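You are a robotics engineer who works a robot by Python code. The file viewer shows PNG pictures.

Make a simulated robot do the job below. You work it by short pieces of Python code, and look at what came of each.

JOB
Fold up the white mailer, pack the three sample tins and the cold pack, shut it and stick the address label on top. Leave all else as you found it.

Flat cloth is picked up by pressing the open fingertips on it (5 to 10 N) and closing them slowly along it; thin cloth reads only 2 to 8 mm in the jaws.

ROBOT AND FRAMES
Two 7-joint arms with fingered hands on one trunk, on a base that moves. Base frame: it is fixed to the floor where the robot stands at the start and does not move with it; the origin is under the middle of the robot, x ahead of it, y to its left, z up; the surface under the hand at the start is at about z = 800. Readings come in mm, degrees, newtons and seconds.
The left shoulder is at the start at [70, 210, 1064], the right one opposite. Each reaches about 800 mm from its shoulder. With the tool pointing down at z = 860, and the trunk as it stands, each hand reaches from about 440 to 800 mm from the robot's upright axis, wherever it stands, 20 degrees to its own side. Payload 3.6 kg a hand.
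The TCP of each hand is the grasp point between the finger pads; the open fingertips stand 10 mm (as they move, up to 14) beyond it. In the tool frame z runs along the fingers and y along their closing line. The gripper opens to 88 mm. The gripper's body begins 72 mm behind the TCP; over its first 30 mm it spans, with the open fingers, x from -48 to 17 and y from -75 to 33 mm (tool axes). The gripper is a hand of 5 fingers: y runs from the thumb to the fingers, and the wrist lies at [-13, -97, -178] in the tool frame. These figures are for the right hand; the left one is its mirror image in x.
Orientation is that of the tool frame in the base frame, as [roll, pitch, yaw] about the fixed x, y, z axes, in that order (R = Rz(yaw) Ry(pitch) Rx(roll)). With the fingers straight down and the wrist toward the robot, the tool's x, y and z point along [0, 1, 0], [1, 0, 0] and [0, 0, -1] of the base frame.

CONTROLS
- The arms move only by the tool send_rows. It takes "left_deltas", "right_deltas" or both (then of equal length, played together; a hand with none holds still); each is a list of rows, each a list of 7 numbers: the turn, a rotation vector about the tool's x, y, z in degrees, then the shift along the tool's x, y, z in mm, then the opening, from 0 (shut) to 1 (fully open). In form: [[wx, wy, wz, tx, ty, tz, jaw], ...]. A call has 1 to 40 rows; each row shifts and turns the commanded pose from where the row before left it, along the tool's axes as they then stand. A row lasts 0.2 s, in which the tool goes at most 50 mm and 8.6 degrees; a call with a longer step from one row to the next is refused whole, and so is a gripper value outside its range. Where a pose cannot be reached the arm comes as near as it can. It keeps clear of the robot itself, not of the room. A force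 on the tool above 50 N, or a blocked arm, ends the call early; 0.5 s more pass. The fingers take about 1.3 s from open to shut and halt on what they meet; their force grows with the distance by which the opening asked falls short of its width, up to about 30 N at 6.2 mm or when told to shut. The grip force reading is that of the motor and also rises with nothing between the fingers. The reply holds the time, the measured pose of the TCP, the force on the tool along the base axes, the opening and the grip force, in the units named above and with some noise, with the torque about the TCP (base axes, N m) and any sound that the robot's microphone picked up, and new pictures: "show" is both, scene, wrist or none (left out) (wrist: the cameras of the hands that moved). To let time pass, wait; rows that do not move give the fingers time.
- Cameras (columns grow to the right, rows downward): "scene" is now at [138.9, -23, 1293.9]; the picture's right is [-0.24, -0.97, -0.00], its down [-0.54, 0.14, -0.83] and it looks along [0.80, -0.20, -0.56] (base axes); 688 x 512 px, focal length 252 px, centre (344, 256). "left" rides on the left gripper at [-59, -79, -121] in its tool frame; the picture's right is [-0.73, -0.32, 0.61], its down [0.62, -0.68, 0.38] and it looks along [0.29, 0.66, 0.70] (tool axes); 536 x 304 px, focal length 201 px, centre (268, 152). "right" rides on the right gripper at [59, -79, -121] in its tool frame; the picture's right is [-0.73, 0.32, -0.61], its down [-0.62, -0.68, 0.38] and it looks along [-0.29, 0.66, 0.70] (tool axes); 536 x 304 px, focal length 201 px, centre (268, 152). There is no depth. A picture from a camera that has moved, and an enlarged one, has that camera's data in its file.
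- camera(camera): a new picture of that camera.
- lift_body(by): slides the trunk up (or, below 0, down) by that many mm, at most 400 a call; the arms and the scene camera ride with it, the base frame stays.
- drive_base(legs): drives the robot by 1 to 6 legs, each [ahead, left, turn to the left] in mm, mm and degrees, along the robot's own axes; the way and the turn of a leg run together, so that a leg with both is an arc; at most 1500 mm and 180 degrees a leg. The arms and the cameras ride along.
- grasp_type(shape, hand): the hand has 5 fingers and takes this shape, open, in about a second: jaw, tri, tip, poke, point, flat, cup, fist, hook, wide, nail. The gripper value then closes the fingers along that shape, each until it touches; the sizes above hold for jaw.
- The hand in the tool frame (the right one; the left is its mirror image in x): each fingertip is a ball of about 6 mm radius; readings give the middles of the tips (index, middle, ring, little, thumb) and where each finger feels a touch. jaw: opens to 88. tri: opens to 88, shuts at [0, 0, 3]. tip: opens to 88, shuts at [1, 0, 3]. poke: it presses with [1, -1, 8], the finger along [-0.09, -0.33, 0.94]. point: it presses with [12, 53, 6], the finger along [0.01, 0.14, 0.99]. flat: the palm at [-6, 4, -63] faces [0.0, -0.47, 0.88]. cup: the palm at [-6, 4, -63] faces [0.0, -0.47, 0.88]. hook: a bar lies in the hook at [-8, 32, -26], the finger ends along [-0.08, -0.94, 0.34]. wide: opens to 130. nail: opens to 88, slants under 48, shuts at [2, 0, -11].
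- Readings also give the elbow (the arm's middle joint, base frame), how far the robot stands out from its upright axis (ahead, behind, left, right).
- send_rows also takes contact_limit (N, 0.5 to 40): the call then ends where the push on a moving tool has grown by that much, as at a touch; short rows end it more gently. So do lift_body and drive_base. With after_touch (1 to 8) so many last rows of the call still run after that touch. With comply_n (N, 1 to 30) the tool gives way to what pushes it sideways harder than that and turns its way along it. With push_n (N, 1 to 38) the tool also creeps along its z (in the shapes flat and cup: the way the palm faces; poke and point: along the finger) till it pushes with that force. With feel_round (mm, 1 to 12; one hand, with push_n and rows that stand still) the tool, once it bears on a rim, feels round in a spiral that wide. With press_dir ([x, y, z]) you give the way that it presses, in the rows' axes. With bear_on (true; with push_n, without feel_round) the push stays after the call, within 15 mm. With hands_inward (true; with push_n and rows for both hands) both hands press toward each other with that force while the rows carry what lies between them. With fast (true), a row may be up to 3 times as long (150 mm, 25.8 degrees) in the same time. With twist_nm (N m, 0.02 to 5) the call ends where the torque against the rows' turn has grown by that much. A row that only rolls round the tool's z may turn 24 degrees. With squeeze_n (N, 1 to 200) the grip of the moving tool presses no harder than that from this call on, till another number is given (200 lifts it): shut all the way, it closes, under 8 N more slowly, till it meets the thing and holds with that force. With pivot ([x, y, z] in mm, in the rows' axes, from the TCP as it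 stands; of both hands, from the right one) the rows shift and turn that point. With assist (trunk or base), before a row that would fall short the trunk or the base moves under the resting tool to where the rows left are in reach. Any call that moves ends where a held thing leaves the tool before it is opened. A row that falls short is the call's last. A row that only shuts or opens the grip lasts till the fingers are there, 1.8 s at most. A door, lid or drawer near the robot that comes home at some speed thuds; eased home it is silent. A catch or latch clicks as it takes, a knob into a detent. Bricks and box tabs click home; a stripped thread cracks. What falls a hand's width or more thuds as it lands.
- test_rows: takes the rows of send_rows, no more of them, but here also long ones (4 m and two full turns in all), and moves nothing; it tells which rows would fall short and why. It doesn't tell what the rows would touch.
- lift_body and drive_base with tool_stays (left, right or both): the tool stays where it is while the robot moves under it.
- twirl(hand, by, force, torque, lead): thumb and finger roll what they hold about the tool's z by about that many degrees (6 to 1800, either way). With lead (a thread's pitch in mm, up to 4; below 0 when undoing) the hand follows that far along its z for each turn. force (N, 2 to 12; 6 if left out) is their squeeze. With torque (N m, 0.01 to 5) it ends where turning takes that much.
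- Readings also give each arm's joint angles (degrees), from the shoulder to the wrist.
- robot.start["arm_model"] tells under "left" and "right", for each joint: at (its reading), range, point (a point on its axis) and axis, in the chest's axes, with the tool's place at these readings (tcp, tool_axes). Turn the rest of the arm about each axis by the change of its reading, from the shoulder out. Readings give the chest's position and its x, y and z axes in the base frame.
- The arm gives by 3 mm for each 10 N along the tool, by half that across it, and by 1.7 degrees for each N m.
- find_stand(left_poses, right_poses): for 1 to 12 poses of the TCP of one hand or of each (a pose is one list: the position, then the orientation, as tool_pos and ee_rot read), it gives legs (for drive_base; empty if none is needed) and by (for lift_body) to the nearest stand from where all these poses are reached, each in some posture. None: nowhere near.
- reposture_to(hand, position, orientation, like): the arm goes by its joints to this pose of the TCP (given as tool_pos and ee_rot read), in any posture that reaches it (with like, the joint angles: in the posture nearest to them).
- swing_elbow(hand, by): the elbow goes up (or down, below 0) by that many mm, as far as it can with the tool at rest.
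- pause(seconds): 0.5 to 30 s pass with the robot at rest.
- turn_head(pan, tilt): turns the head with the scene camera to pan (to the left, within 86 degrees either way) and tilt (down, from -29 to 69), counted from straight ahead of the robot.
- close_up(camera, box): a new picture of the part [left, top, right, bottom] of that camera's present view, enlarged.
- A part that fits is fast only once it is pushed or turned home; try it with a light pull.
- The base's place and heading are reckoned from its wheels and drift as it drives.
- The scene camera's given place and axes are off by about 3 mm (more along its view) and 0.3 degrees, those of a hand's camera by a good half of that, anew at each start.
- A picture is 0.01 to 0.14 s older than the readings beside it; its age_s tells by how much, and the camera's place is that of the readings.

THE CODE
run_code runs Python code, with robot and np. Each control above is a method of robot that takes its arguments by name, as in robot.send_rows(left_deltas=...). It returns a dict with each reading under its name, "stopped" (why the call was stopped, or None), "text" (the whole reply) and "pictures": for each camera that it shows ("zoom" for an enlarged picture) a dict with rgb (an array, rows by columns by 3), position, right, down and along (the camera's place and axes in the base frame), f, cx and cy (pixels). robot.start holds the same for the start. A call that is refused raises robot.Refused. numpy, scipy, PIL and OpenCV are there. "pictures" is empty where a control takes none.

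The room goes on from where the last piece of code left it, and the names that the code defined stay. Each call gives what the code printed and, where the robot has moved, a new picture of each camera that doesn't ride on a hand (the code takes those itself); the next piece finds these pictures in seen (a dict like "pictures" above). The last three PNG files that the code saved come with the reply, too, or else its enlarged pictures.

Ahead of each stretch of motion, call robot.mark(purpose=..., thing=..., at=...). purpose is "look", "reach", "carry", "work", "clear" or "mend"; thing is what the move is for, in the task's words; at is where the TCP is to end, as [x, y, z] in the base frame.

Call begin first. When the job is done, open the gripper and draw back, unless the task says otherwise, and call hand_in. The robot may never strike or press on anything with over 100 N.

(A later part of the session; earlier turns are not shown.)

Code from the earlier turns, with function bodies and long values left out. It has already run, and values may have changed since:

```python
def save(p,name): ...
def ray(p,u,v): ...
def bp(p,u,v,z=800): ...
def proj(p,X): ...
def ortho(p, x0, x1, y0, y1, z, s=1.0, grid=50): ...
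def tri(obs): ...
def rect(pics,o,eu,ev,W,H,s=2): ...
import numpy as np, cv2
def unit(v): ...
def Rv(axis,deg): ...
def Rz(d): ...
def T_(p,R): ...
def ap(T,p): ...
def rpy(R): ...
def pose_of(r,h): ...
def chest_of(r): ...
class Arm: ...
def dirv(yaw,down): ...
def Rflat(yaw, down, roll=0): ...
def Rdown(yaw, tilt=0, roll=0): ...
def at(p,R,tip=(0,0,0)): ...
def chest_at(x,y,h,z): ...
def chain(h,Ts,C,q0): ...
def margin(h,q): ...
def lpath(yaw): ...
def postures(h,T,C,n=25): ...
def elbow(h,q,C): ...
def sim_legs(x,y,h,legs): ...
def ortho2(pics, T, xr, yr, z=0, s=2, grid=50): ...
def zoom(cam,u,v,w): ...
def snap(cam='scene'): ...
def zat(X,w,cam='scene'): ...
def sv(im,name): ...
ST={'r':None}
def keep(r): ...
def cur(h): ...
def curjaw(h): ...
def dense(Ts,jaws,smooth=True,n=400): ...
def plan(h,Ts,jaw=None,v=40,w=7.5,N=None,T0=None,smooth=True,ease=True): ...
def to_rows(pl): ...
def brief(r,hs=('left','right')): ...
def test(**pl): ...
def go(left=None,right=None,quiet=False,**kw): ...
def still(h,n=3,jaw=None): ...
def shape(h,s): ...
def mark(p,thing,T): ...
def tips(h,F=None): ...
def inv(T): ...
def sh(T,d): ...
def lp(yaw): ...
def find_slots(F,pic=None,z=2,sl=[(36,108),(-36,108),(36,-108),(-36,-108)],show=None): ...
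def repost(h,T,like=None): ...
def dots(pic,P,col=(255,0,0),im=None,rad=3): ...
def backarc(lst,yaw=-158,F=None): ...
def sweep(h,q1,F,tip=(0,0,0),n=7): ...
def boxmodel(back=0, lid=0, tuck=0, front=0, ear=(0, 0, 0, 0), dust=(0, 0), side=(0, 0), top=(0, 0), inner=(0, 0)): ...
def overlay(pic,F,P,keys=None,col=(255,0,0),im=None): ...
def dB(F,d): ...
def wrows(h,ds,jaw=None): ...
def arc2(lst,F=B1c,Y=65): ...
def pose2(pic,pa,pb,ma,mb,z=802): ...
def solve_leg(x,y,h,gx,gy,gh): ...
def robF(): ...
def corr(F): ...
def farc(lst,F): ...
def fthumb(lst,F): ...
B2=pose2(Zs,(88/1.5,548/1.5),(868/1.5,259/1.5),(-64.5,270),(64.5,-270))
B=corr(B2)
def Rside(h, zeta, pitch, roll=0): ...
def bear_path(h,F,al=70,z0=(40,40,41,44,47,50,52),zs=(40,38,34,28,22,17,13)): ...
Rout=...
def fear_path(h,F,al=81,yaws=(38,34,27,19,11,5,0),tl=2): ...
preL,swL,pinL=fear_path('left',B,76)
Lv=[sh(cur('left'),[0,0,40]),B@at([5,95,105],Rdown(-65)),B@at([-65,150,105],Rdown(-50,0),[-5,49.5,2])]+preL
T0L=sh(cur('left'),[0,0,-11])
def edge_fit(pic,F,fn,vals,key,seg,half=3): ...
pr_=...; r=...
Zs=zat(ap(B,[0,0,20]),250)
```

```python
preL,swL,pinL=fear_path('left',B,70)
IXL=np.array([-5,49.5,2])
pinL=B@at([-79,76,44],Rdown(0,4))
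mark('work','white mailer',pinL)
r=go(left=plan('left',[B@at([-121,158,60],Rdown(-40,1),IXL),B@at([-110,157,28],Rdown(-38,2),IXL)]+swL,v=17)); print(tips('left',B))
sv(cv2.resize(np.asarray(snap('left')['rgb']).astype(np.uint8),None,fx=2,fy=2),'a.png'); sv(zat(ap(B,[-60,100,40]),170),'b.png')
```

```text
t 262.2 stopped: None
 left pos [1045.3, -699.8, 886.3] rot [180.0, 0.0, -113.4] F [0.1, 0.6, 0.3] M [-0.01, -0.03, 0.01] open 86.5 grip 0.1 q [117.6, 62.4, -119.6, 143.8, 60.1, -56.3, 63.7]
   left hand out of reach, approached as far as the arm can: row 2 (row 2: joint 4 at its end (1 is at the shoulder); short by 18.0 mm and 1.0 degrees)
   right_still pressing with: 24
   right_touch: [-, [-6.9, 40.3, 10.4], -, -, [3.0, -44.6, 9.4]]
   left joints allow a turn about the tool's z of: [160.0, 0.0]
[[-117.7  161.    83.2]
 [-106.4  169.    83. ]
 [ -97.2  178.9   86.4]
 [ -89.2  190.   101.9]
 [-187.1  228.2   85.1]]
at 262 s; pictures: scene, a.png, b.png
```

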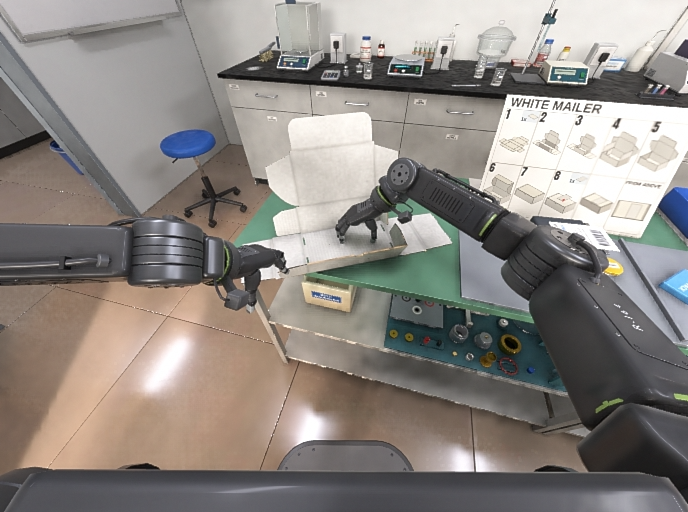

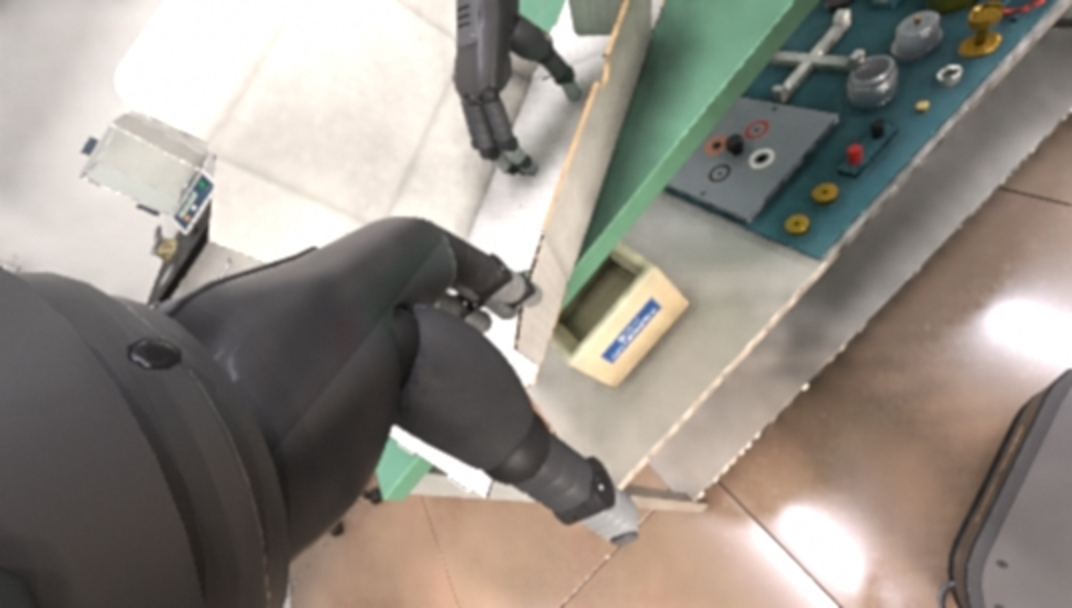

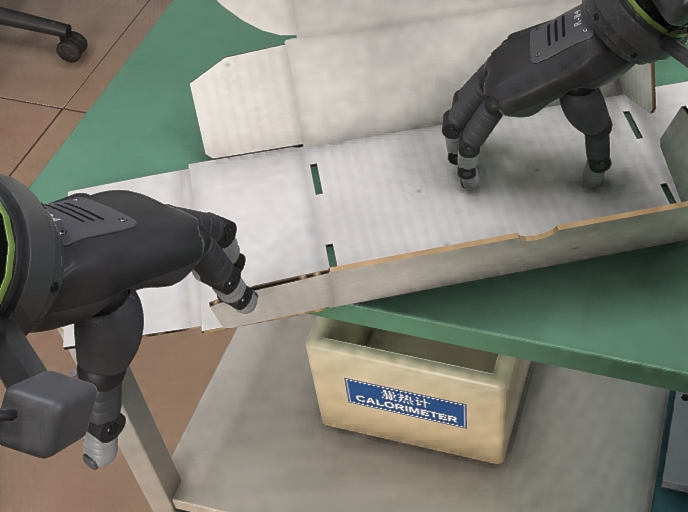

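```python
def ok(**pl):
    rows={h:(to_rows(p) if isinstance(p,tuple) else p) for h,p in pl.items()}
    n=max(len(x) for x in rows.values())
    for h in rows: rows[h]=rows[h]+[[0]*6+[rows[h][-1][6]]]*(n-len(rows[h]))
    t=robot.test_rows(**{h+'_deltas':x[:40] for h,x in rows.items()})
    good='every row is in reach' in t['text']
    if not good: print('NOT RUN:',t['text'].split('fingertips at')[0])
    return good
class Short(Exception): pass
def run(left=None,right=None,**kw):
    pl={h:p for h,p in (('left',left),('right',right)) if p is not None}
    if not ok(**pl): raise Short()
    return go(left=left,right=right,**kw)
sw0=B@at([-92,158,24],Rdown(-38,-2),IXL)
pl=plan('left',[B@at([-118,158,66],Rdown(-42,-7),IXL),B@at([-110,157,30],Rdown(-40,-6),IXL),sw0]+swL[1:],v=17)
r=run(left=pl); print(tips('left',B))
sv(cv2.resize(np.asarray(snap('left')['rgb']).astype(np.uint8),None,fx=2,fy=2),'a.png'); sv(zat(ap(B,[-60,100,40]),170),'b.png')
```

```text
t 266.3 stopped: None
 left pos [961.9, -613.1, 839.8] rot [178.2, 0.0, -71.5] F [0.2, -0.5, 1.5] M [0.01, 0.04, -0.01] open 85.7 grip 0.1 q [110.8, 20.7, -120.5, 120.9, 58.5, -77.6, 121.3]
   left_touch: [[-8.3, 45.0, 3.6], -, -, -, -]
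   right_still pressing with: 24
   right_touch: [-, [-6.9, 39.8, 10.0], -, -, [2.9, -44.4, 9.2]]
   left joints allow a turn about the tool's z of: [70.0, -90.0]
[[ -49.6   81.6   38.6]
 [ -48.1   95.4   38.6]
 [ -48.1  109.7   41.5]
 [ -50.2  123.3   56.9]
 [-147.9   86.3   37. ]]
at 266 s; pictures: scene, a.png, b.png
```

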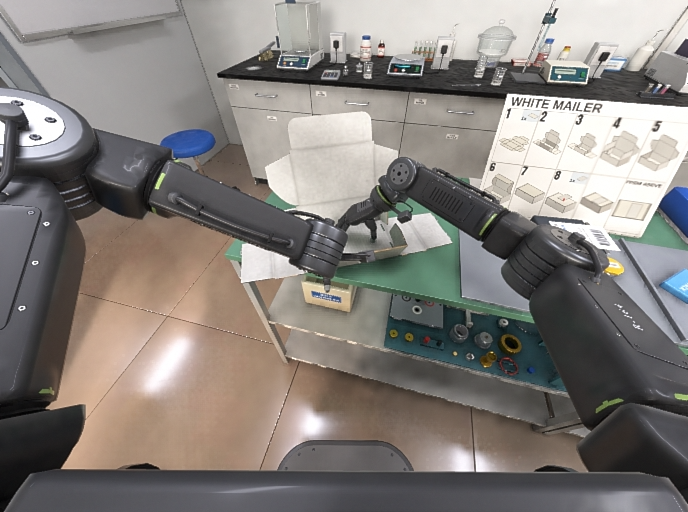

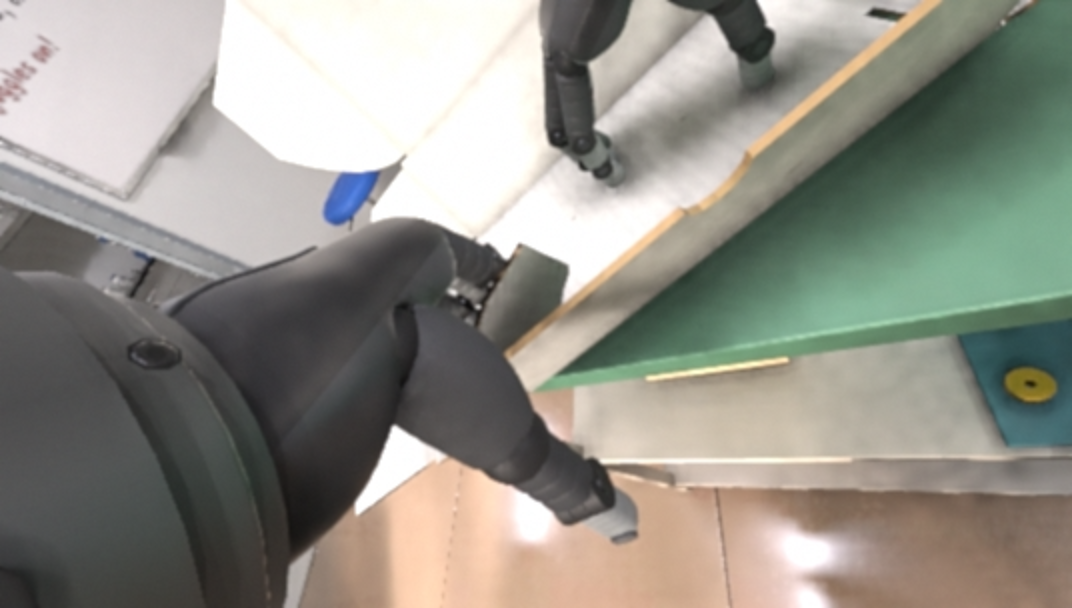

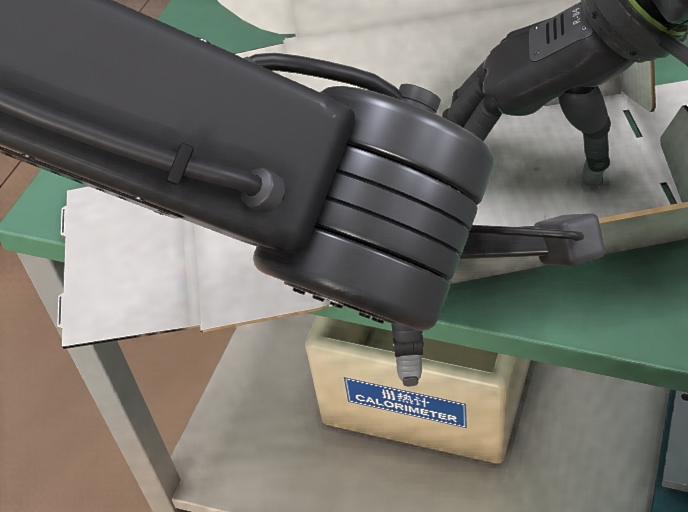

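```python
r=run(left=plan('left',[pinL],0.3,v=8),squeeze_n=16,quiet=True)
r=go(left=still('left',3,0.11),squeeze_n=16); print(tips('left',B))
preB,swB,pinB=bear_path('left',B,zs=(32,30,27,23,18,14,10))
Tout=[swL[5],B@at([-36,140,46],Rdown(-14,2),IXL)]
viaL=B@at([-35,200,72],Rdown(-25,0,-35))
mark('reach','white mailer',preB[2])
r=run(left=plan('left',Tout,[0.9,1.0],v=16),quiet=True)
print(ok(left=plan('left',[viaL]+preB+swB+[pinB],v=30)))
r=run(left=plan('left',[viaL]+preB,v=32)); print(tips('left',B),ap(inv(B),r['left_elbow']))
sv(cv2.resize(overlay(snap('left'),B,boxmodel(back=66,lid=2),['back','ebl','base','dl']),None,fx=2,fy=2),'a.png')
Zs=zat(ap(B,[0,60,30]),220); sv(cv2.resize(overlay(Zs,B2,boxmodel(back=66,lid=2,front=68,ear=(0,91,92,95))),None,fx=1.5,fy=1.5),'b.png')
```

```text
t 269.2 stopped: None
 left pos [940.8, -609.8, 846.7] rot [176.2, 0.2, -71.4] F [0.2, -0.5, 1.8] M [-0.02, 0.0, 0.02] open 14.2 grip 7.8 q [115.3, 16.9, -124.8, 117.4, 60.1, -72.9, 122.4]
   left_mean force: [-0.4, -0.16, 0.39]
   left_touch: [[-5.7, 6.6, 4.0], -, -, -, [-1.0, -3.0, -0.1]]
   right_mean force: [0.23, 1.24, 24.07]
   right_still pressing with: 24
   right_touch: [-, [-5.5, 39.9, 10.3], -, -, [3.9, -43.6, 8.3]]
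   left joints allow a turn about the tool's z of: [70.0, -90.0]
[[-68.9  71.2  43.8]
 [-67.6  86.   44.9]
 [-71.   99.7  46.7]
 [-70.3 112.3  57.8]
 [-87.6  75.2  45.7]]
True
t 276.2 stopped: None
 left pos [760.4, -794.7, 849.8] rot [160.1, 61.9, -61.9] F [0.5, 0.1, -0.4] M [-0.01, -0.02, 0.0] open 82.1 grip 0.0 q [61.7, 51.6, -79.2, 92.2, -7.4, -33.6, 153.3]
   right_still pressing with: 24
   right_touch: [-, [-7.4, 40.5, 9.3], -, -, [2.7, -43.3, 8.7]]
   left joints allow a turn about the tool's z of: [30.0, -150.0]
[[193.8 212.3  60.2]
 [195.6 219.4  48. ]
 [192.  228.9  38.1]
 [181.9 246.4  31.6]
 [106.6 171.6  41.5]] [-206.8  508.5  167.1]
at 276 s; pictures: scene, a.png, b.png
```

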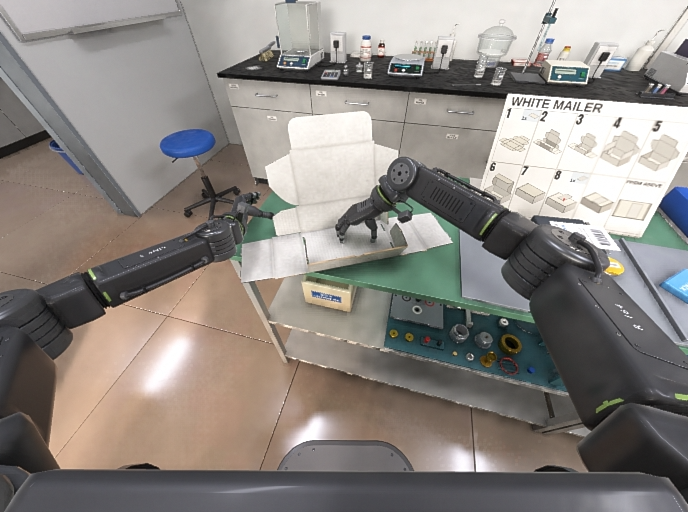

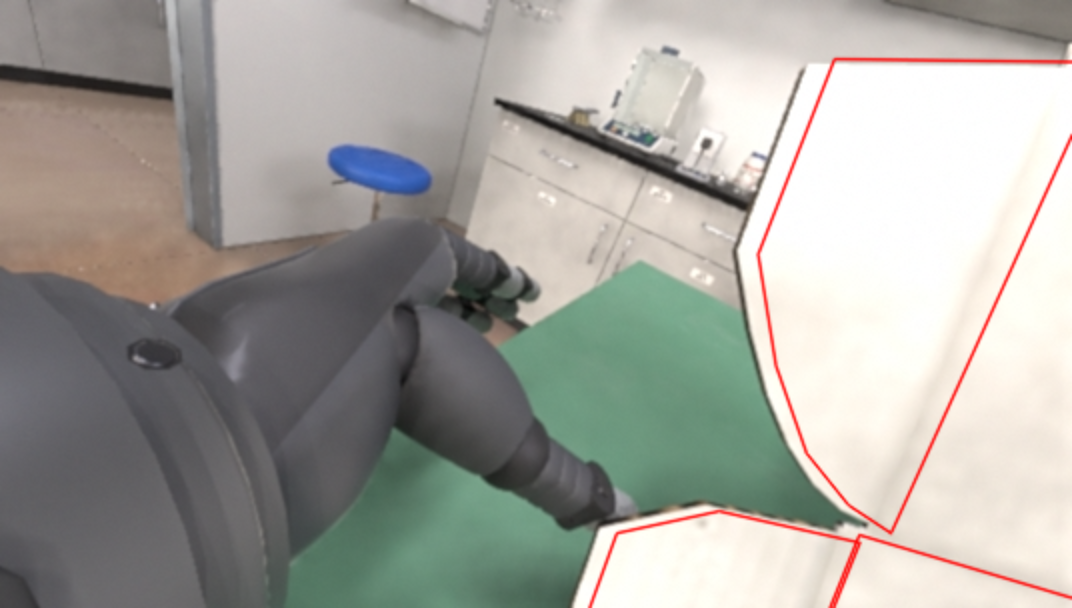

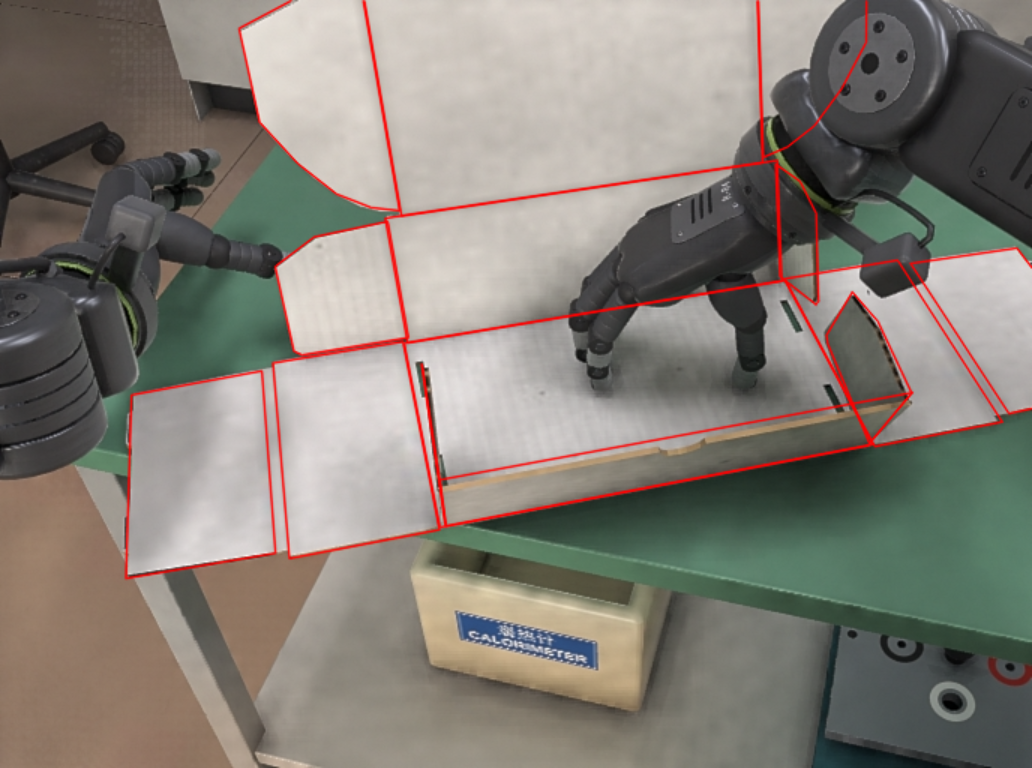

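```python
swB=[sh(T,dB(B,[0,1,0])) for T in swB]; pinB=sh(pinB,dB(B,[0,2,0]))
mark('work','white mailer',pinB)
r=run(left=plan('left',swB,v=17)); print(tips('left',B))
sv(zat(ap(B,[60,100,50]),170),'a.png')
if r.get('left_touch') and r['left_touch'][4]:
    r=run(left=plan('left',[pinB],0.3,v=8),squeeze_n=16,quiet=True)
    r=go(left=still('left',3,0.11),squeeze_n=16); print(tips('left',B))
sv(zat(ap(B,[60,100,50]),170),'b.png')
```

```text
t 278.8 stopped: None
 left pos [774.6, -684.5, 852.1] rot [-179.2, 71.2, -60.8] F [1.5, -0.6, 0.6] M [0.01, 0.01, 0.02] open 79.2 grip 0.1 q [60.1, 44.9, -77.0, 90.4, 2.7, -18.0, 148.4]
   left_touch: [-, -, -, -, [-2.4, -45.0, 6.3]]
   right_still pressing with: 24
   right_touch: [-, [-6.7, 40.2, 10.3], -, -, [4.0, -43.8, 8.7]]
   left joints allow a turn about the tool's z of: [100.0, -130.0]
[[149.7  99.   55.3]
 [151.8 103.1  41.9]
 [149.9 111.6  30.6]
 [144.5 130.   21.7]
 [ 56.   85.3  54.7]]
t 282.4 stopped: None
 left pos [785.9, -663.6, 852.0] rot [-179.8, 72.1, -61.7] F [1.8, -2.8, -1.0] M [0.18, -0.01, 0.0] open 45.0 grip 5.0 q [56.8, 43.7, -74.1, 93.7, 0.0, -21.2, 148.7]
   left_mean force: [1.22, -2.65, -0.16]
   left_touch: [[-13.7, 23.5, -62.5], -, -, -, [0.2, -24.3, 5.8]]
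   right_mean force: [0.34, 2.06, 23.9]
   right_still pressing with: 24
   right_touch: [-, [-6.9, 39.6, 9.6], -, -, [3.2, -44.1, 9.3]]
   left joints allow a turn about the tool's z of: [100.0, -130.0]
[[120.5  79.5  55.5]
 [105.9  82.5  42. ]
 [108.8  89.9  30.4]
 [107.5 104.8  21.7]
 [ 58.   71.8  50.8]]
at 283 s; pictures: scene, a.png, b.png
```

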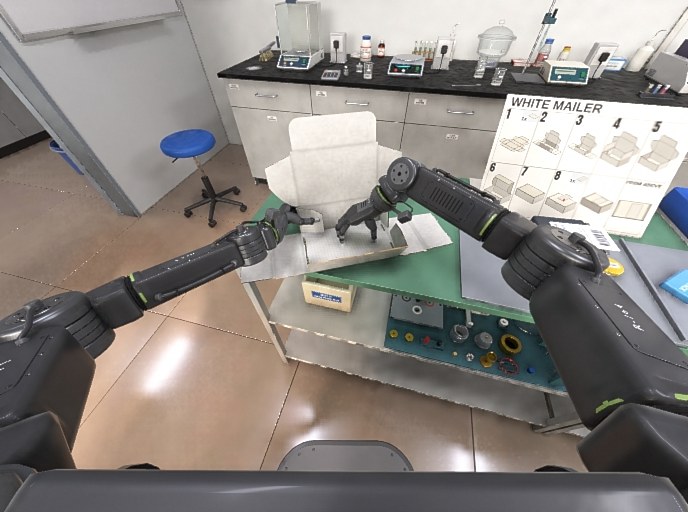

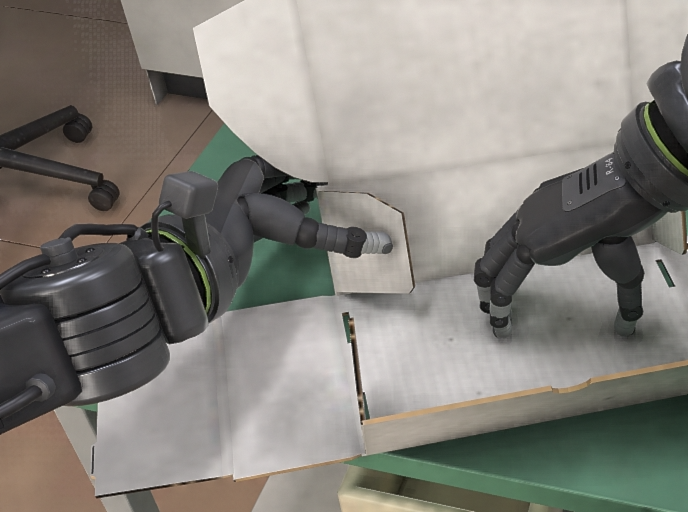

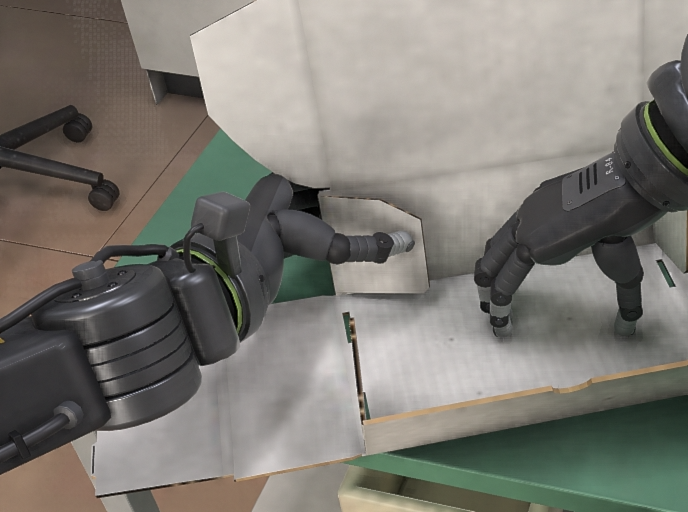

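```python
pin2=B@at([85,81,45],Rside('left',10,15,0))
r=run(left=plan('left',[pin2],0.2,v=5),squeeze_n=16,quiet=True)
r=go(left=still('left',3,0.10),squeeze_n=16); print(tips('left',B))
sv(zat(ap(B,[60,100,50]),170),'b.png')
```

```text
t 286.6 stopped: None
 left pos [784.9, -664.0, 843.8] rot [177.9, 74.8, -63.5] F [-0.2, -1.6, 1.0] M [0.03, -0.01, -0.01] open 9.1 grip 2.3 q [50.2, 42.1, -67.1, 92.4, -4.6, -19.0, 148.7]
   left_mean force: [0.3, -0.14, -0.18]
   left_touch: [[-7.5, 7.5, 1.6], [7.8, 2.2, 1.7], -, -, [1.5, -6.1, 4.0]]
   right_mean force: [0.02, 2.25, 24.15]
   right_still pressing with: 24
   right_touch: [-, [-7.5, 40.5, 9.8], -, -, [3.3, -43.9, 9.5]]
   left joints allow a turn about the tool's z of: [100.0, -140.0]
[[98.2 76.5 46.9]
 [91.6 80.  33.8]
 [89.4 85.3 21.8]
 [89.  99.  12. ]
 [77.1 75.2 44.1]]
at 287 s; pictures: scene, b.png
```

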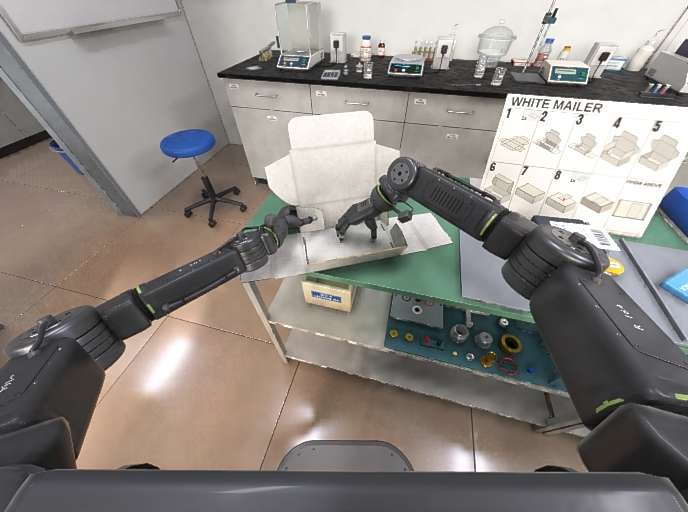

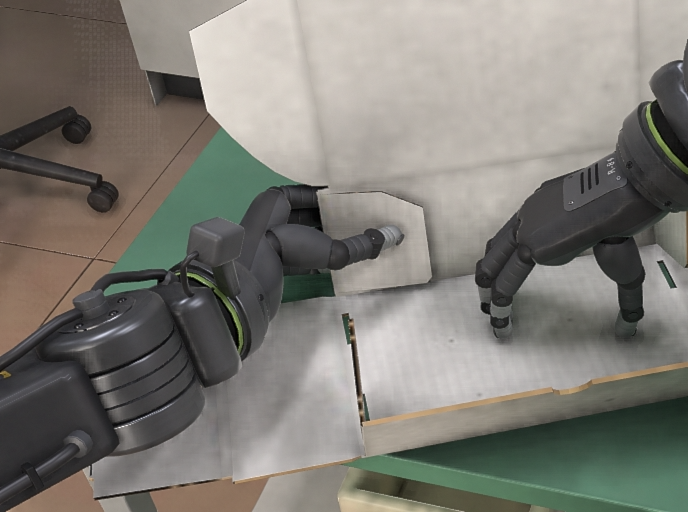

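```python
mark('work','white mailer',B@at([68,81,45],np.eye(3)))
r=go(left=wrows('left',[dB(B,[-6,0,0.7])]*3,0.0)+still('left',1,0.0),squeeze_n=200); print(tips('left',B))
r=go(left=wrows('left',[[0,0,-1.5]]*6),contact_limit=7); print(tips('left',B))
sv(zat(ap(B,[40,60,50]),200),'a.png')
sv(cv2.resize(overlay(snap('right'),B,boxmodel(back=90,lid=2,front=67,ear=(175,91,92,95))),None,fx=2,fy=2),'b.png')
```

```text
t 288.0 stopped: None
 left pos [800.2, -660.3, 845.1] rot [175.9, 74.6, -65.5] F [-7.6, -4.8, -2.2] M [-0.13, 0.33, -0.14] open 5.5 grip 29.7 q [48.0, 43.3, -65.6, 96.8, -6.0, -21.6, 148.4]
   left_touch: [[-2.8, 6.0, 1.0], [8.2, 4.1, 3.1], [23.0, 3.2, 0.4], [36.4, 4.1, -9.2], [0.6, -3.5, 1.9]]
   right_still pressing with: 24
   right_touch: [-, [-7.4, 38.6, 9.7], -, -, [3.6, -43.7, 9.1]]
   left joints allow a turn about the tool's z of: [110.0, -140.0]
[[79.  79.2 47.4]
 [77.8 80.2 34.5]
 [75.5 85.9 22.9]
 [74.8 99.9 14. ]
 [62.6 77.8 44.9]]
t 289.6 stopped: stopped in row 5 (left hand): the force on the tool changed by as much as was asked; the commanded pose now lies on the row's line, as far along as the tool got
 left pos [799.3, -661.3, 844.9] rot [172.2, 74.9, -69.1] F [-6.2, -2.0, -1.4] M [-0.06, 0.25, -0.14] open 5.0 grip 30.2 q [47.1, 43.0, -64.6, 96.2, -7.2, -20.7, 148.2]
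   left_touch: [[-3.3, 5.9, 1.3], [10.1, 3.3, 2.7], [21.6, 1.9, -0.2], [34.6, 1.4, -10.9], [0.1, -3.4, 1.9]]
   right_still pressing with: 24
   right_touch: [-, [-7.2, 40.1, 8.9], -, -, [4.0, -43.5, 8.5]]
   left joints allow a turn about the tool's z of: [110.0, -140.0]
   stopped in row 5 (left hand): the force on the tool changed by as much as was asked; the commanded pose now lies on the row's line, as far along as the tool got
[[ 80.1  80.6  48.9]
 [ 78.1  80.3  34.9]
 [ 77.   86.5  22.7]
 [ 75.6 100.5  13.1]
 [ 64.6  78.8  45.3]]
at 290 s; pictures: scene, a.png, b.png
```

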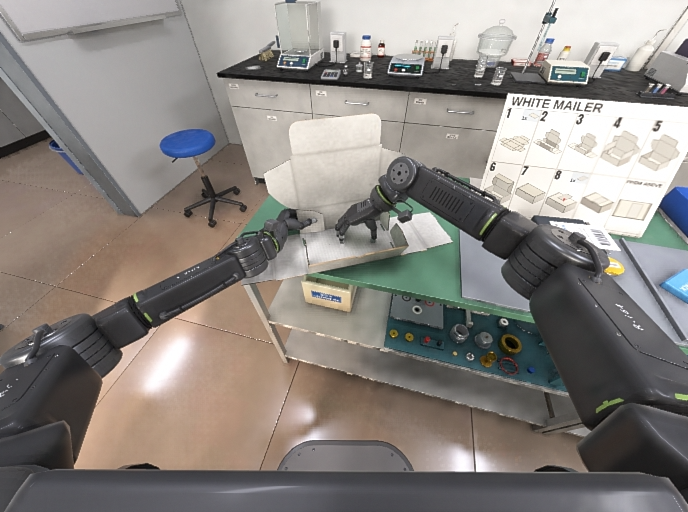

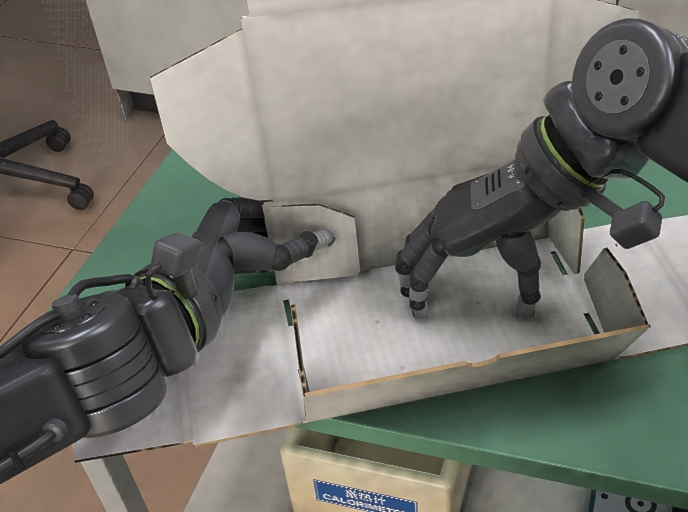

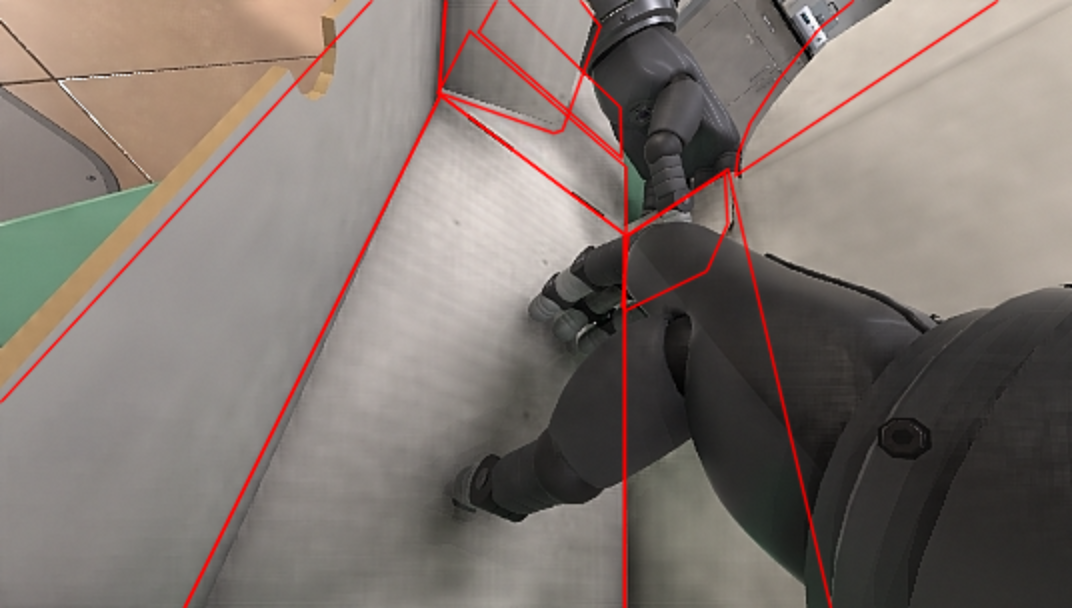

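```python
def FB(h,r=None,mean=True):
    r=r or ST['r']; k=h+'_mean force' if mean and h+'_mean force' in r else h+'_force'
    return B[:3,:3].T@np.array(r[k])
r=go(left=wrows('left',[dB(B,[0.8,0,-1.3])]*3+[[0,0,0]]*3),quiet=True); print(FB('left'),FB('right'),tips('left',B))
```

```text
[5.4 1.7 4.2] [-3.6 -2.1 23.8] [[ 82.7  78.6  50.8]
 [ 79.9  80.2  34.2]
 [ 78.2  87.3  23.1]
 [ 75.5 100.5  14.1]
 [ 65.8  78.2  46.7]]
at 291 s; pictures: scene
```

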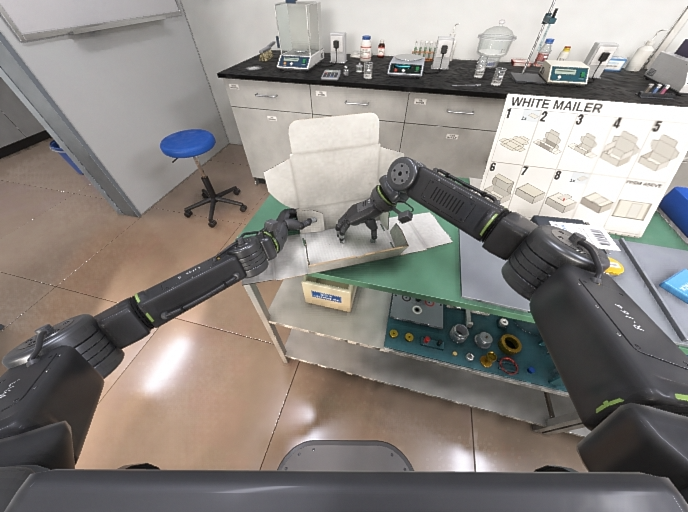

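```python
r=go(left=wrows('left',[dB(B,[0.6,0,-1.3])]*3+[[0,0,0]]*2),quiet=True); print(FB('left'))
T0R=sh(cur('right'),[0,0,-10])
Rv_=[sh(cur('right'),[0,0,45]),B@at([-30,-20,100],Rdown(50)),B@at([-88,-18,98],Rdown(8)),B@at([-90,-15,80],Rdown(0))]
mark('reach','white mailer',B@at([-71,-15,45],Rdown(0)))
r=run(right=plan('right',Rv_,[0.75,0.75,0.75,0.75],v=30,T0=T0R)); print(FB('left'),tips('right',B))
M=boxmodel(back=88,lid=2,front=66,ear=(175,91,92,95))
sv(cv2.resize(overlay(snap('right'),B,M),None,fx=2,fy=2),'a.png')
Zs=zat(ap(B,[0,0,20]),250); sv(cv2.resize(overlay(Zs,B2,M),None,fx=1.5,fy=1.5),'b.png')
```

```text
[5.6 1.5 9.4]
t 296.1 stopped: None
 right pos [921.0, -518.7, 877.5] rot [-179.5, 0.2, -71.1] F [0.7, -0.9, 0.4] M [0.03, 0.01, 0.0] open 66.3 grip 0.1 q [91.8, 35.4, -92.8, 116.9, 55.7, -75.0, 72.5]
   left_touch: [[-5.8, 6.4, 1.9], [8.0, 0.2, 2.3], [19.2, -6.1, -3.3], [44.8, 10.9, -21.2], [-3.1, -4.4, 2.1]]
   right joints allow a turn about the tool's z of: [100.0, -120.0]
[-0.2 -0.   1.9] [[ -50.2   -9.9   74.2]
 [ -50.4  -24.3   73.5]
 [ -50.1  -38.2   76.7]
 [ -50.2  -51.3   89.6]
 [-129.   -16.1   74.9]]
at 296 s; pictures: scene, a.png, b.png
```

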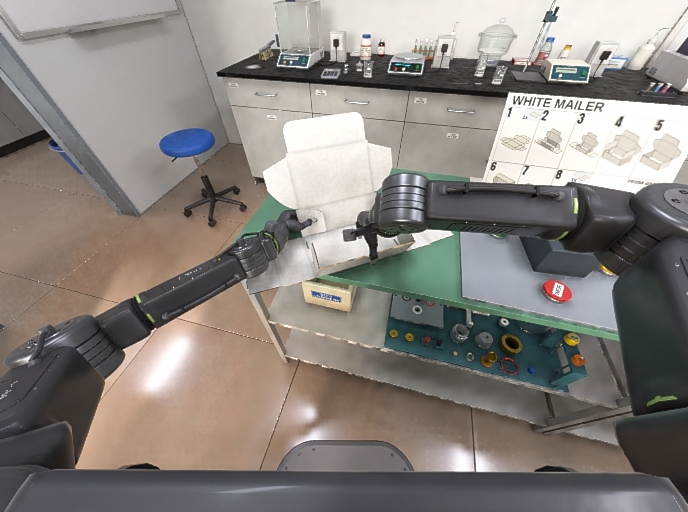

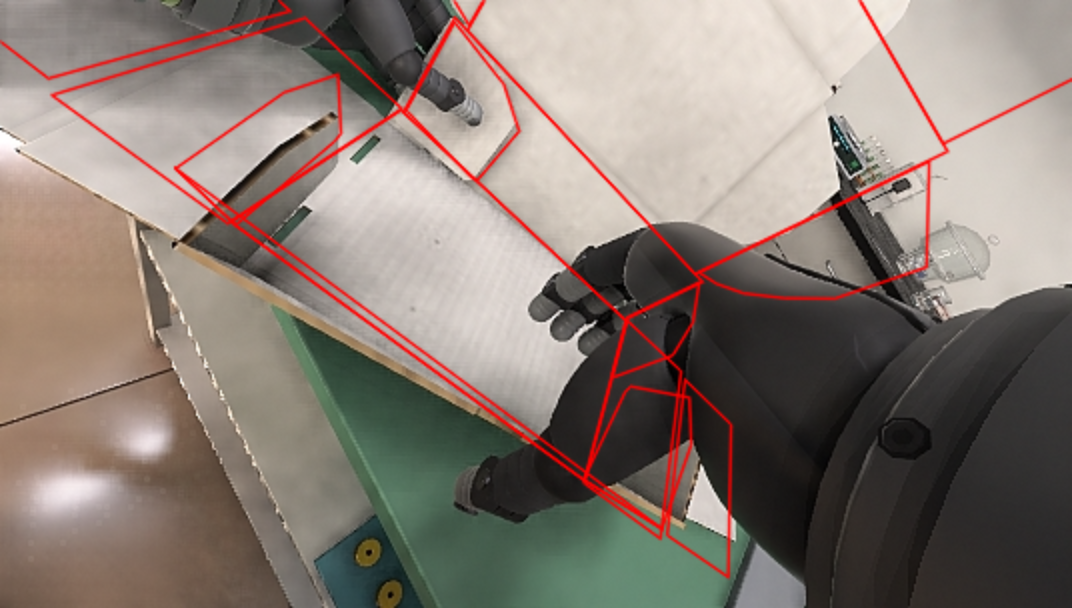

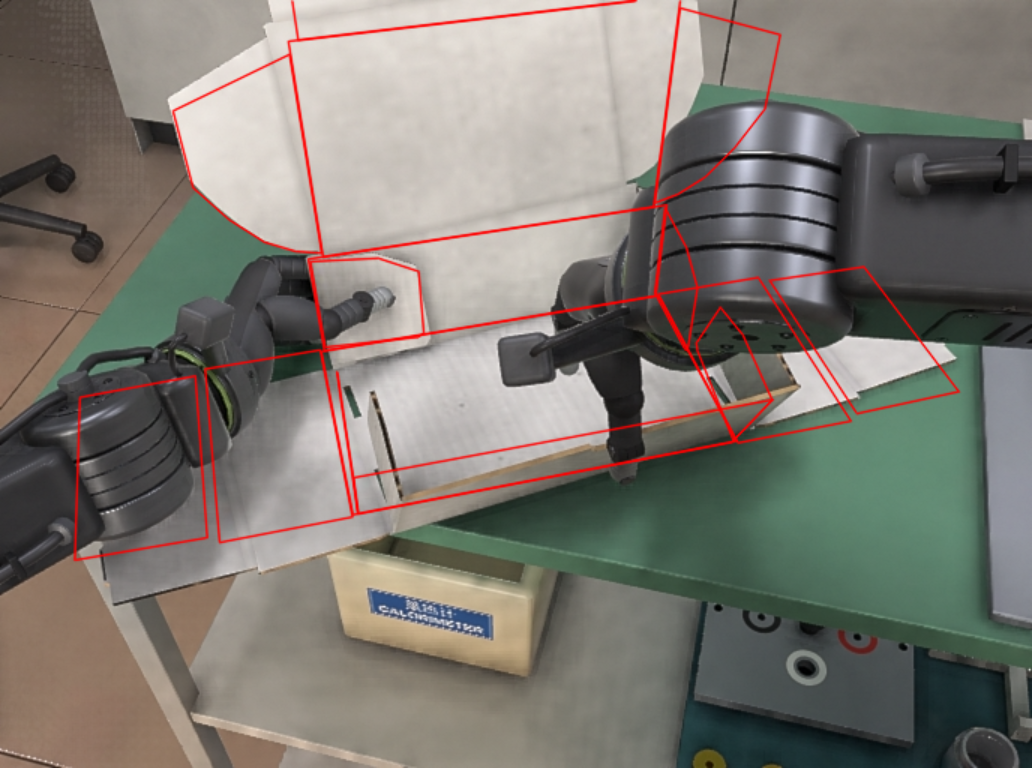

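```python
B2=pose2(Zs,(113/1.5,603/1.5),(955/1.5,358/1.5),(-64.5,270),(-64.5,-270)); Bo=B; B=corr(B2); print((inv(Bo)@B)[:3,3],rpy((inv(Bo)@B)[:3,:3]))
p=snap(); Kc=bp(p,224,254,800); Ke=bp(p,460,302,800); print('edge',ap(inv(B2),Kc),ap(inv(B2),Ke),'tips',tips('left',B),tips('right',B))
Tl=cur('left'); Lout=[sh(Tl,dB(B,[3,30,5])),sh(Tl,dB(B,[0,105,18])),B@at([30,205,75],Rside('left',5,55)),B@at([18,178,50],Rdown(-85)),B@at([18,172,20],Rdown(-85))]
mark('mend','white mailer',Lout[-1])
r=go(left=still('left',4,0.6),quiet=True)
Tl=cur('left'); print(tips('left',B))
r=run(left=plan('left',Lout,[0.85,1,0.8,0.5,0.5],v=28))
M=boxmodel(back=68,lid=2,front=66,ear=(93,91,92,95))
Zs=zat(ap(B,[0,0,20]),250); sv(cv2.resize(overlay(Zs,B2,M),None,fx=1.5,fy=1.5),'b.png'); print(tips('left',B))
sv(cv2.resize(overlay(snap('right'),B,M),None,fx=2,fy=2),'a.png'); sv(cv2.resize(overlay(snap('left'),B,M),None,fx=2,fy=2),'c.png')
```

```text
len 536.5 540.0
[-3.5 -9.4  0. ] [0.  0.  6.6]
edge [ 81.5 314.3   0. ] [-243.  -152.8    0. ] tips [[ 98.3  76.9  39.8]
 [ 91.   81.   28.6]
 [ 87.4  87.2  16.2]
 [ 91.3 100.3   6.5]
 [ 81.8  78.1  40. ]] [[ -46.4    4.9   74.2]
 [ -48.3   -9.4   73.5]
 [ -49.6  -23.2   76.7]
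 [ -51.2  -36.2   89.6]
 [-125.5    7.9   74.9]]
[[110.1  75.6  41.7]
 [109.4  79.5  27.7]
 [105.1  84.6  15.1]
 [105.1  98.1   6.8]
 [ 62.7  73.2  35.9]]
t 305.0 stopped: None
 left pos [899.7, -718.4, 821.5] rot [-179.7, 0.0, -150.0] F [0.2, 0.2, 0.3] M [0.01, 0.02, 0.03] open 44.7 grip 0.0 q [84.3, 50.9, -92.6, 96.7, 99.8, -48.9, -24.5]
   left joints allow a turn about the tool's z of: [60.0, -160.0]
[[ 16.  146.6  17.3]
 [ 29.5 148.   19. ]
 [ 43.6 148.4  20.9]
 [ 55.1 148.5  30.9]
 [ 15.6 204.4  19. ]]
at 305 s; pictures: scene, b.png, a.png, c.png
```

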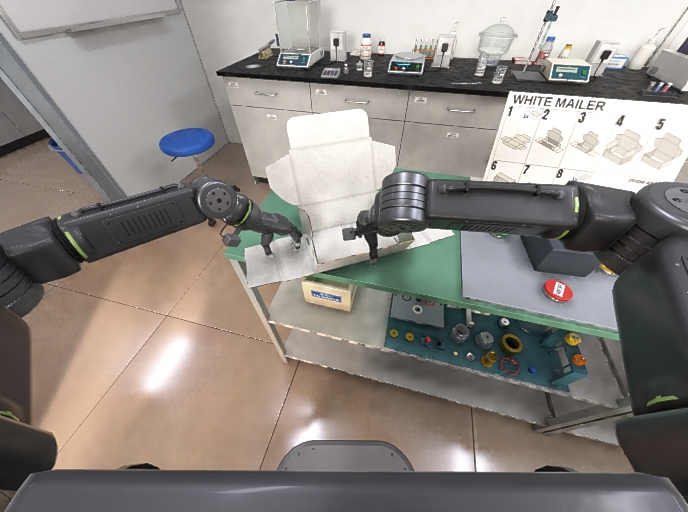

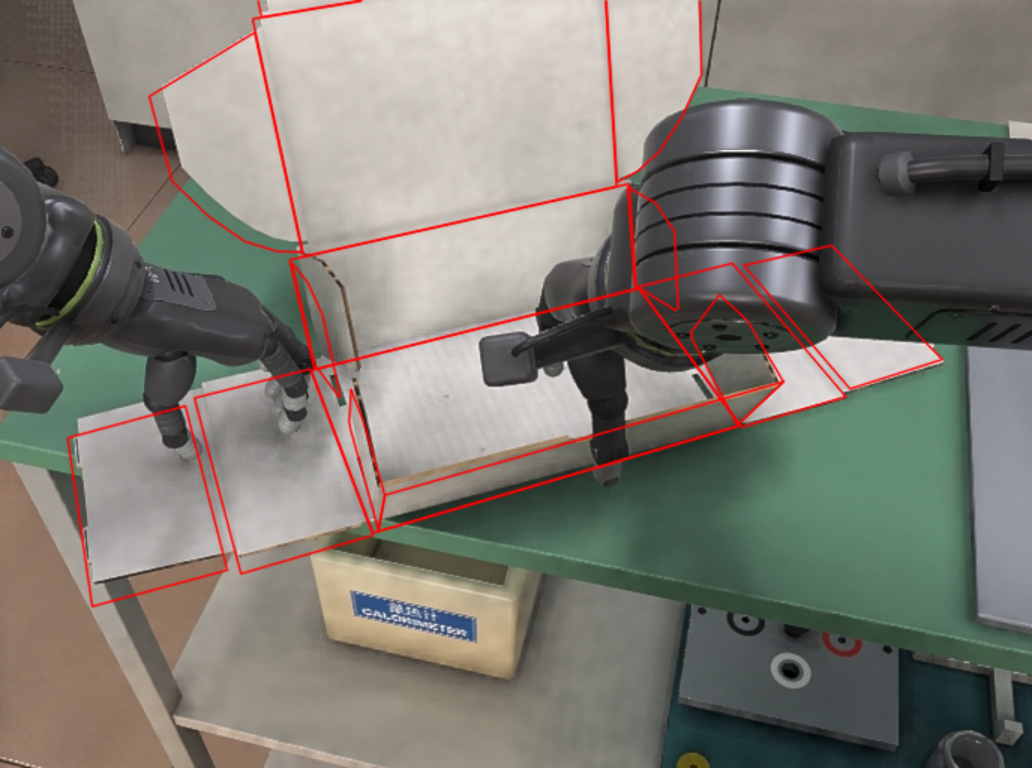

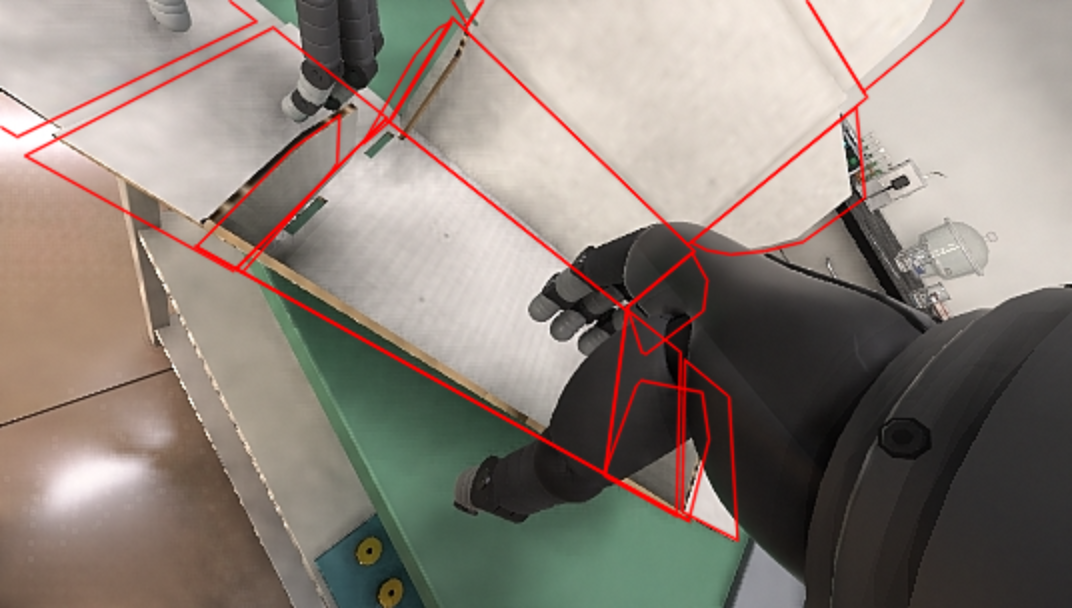

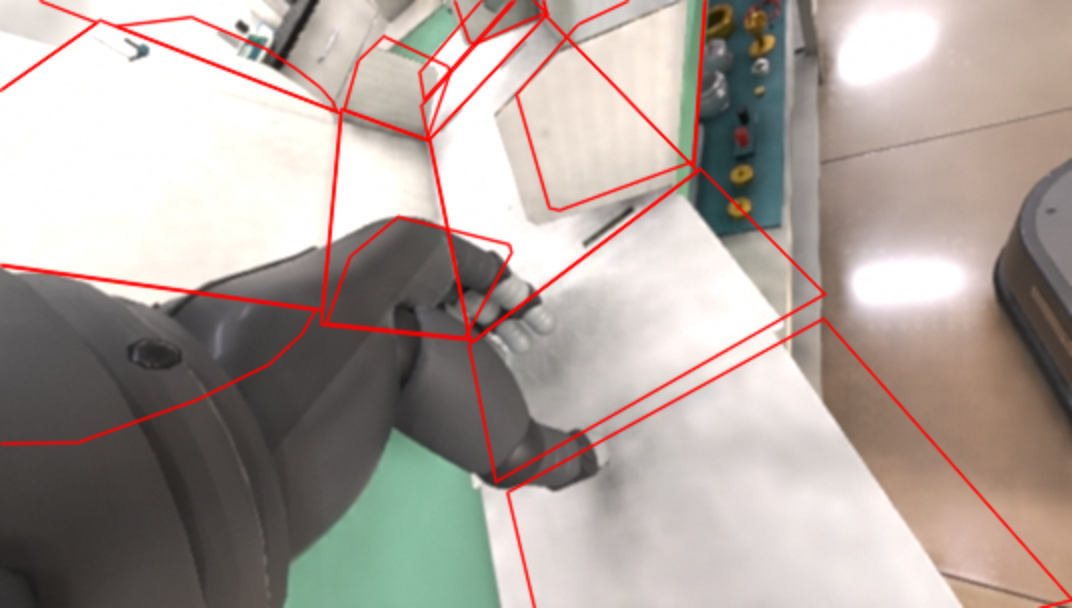

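```python
r=go(left=still('left',5),push_n=20,bear_on=True); print(tips('left',B))
Zs=zat(ap(B,[0,0,20]),250); pr_=snap('right')
B2=pose2(Zs,(96/1.5,582/1.5),(941/1.5,361/1.5),(-64.5,270),(-64.5,-270)); B=corr(B2)
for uv,m in (((378/2,146/2),(36.8,110.5)),((53/2,133/2),(-71.5,192)),((737/2,540/2),(-64.5,-270))): print(m,ap(inv(B),bp(pr_,*uv,802)))
pl_=snap('left'); print(ap(inv(B),bp(pl_,607/2,228/2,802)))
M=boxmodel(back=68,lid=2,front=66,ear=(100,91,92,95))
sv(cv2.resize(overlay(Zs,B2,M),None,fx=1.5,fy=1.5),'b.png')
sv(cv2.resize(overlay(pr_,B,M),None,fx=2,fy=2),'a.png'); sv(cv2.resize(overlay(pl_,B,M),None,fx=2,fy=2),'c.png')
print('edge',ap(inv(B2),Kc),ap(inv(B2),Ke),tips('right',B))
```

```text
t 306.6 stopped: None
 left pos [896.1, -717.7, 811.4] rot [179.8, -0.4, -149.9] F [-0.1, -0.9, 20.3] M [-0.04, -0.09, 0.03] open 44.3 grip 0.0 q [82.9, 50.4, -92.4, 95.7, 99.4, -47.8, -25.2]
   left_mean force: [0.37, -0.41, 13.18]
   left_still pressing with: 20
   left_touch: [[-7.2, 28.7, 8.5], [7.3, 26.7, 8.9], -, -, [-2.9, -32.6, 8.9]]
   right_mean force: [-0.04, 0.19, 0.01]
   left joints allow a turn about the tool's z of: [60.0, -160.0]
[[ 18.6 145.9   9.5]
 [ 32.  147.    8.5]
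 [ 46.6 146.3  11.3]
 [ 58.1 146.5  21.3]
 [ 18.1 202.8   9.7]]
len 536.2 540.0
(36.8, 110.5) [ 34.4 116.3   2. ]
(-71.5, 192) [-71.1 197.1   2. ]
(-64.5, -270) [ -63.1 -263.     2. ]
[-35.6 119.7   2. ]
edge [ 66.  319.7   0. ] [-244.4 -157.     0. ] [[ -53.4    8.4   74.4]
 [ -54.9   -5.9   73.7]
 [ -56.   -19.8   76.9]
 [ -57.3  -32.8   89.8]
 [-132.4    9.7   75.1]]
at 307 s; pictures: scene, b.png, a.png, c.png
```

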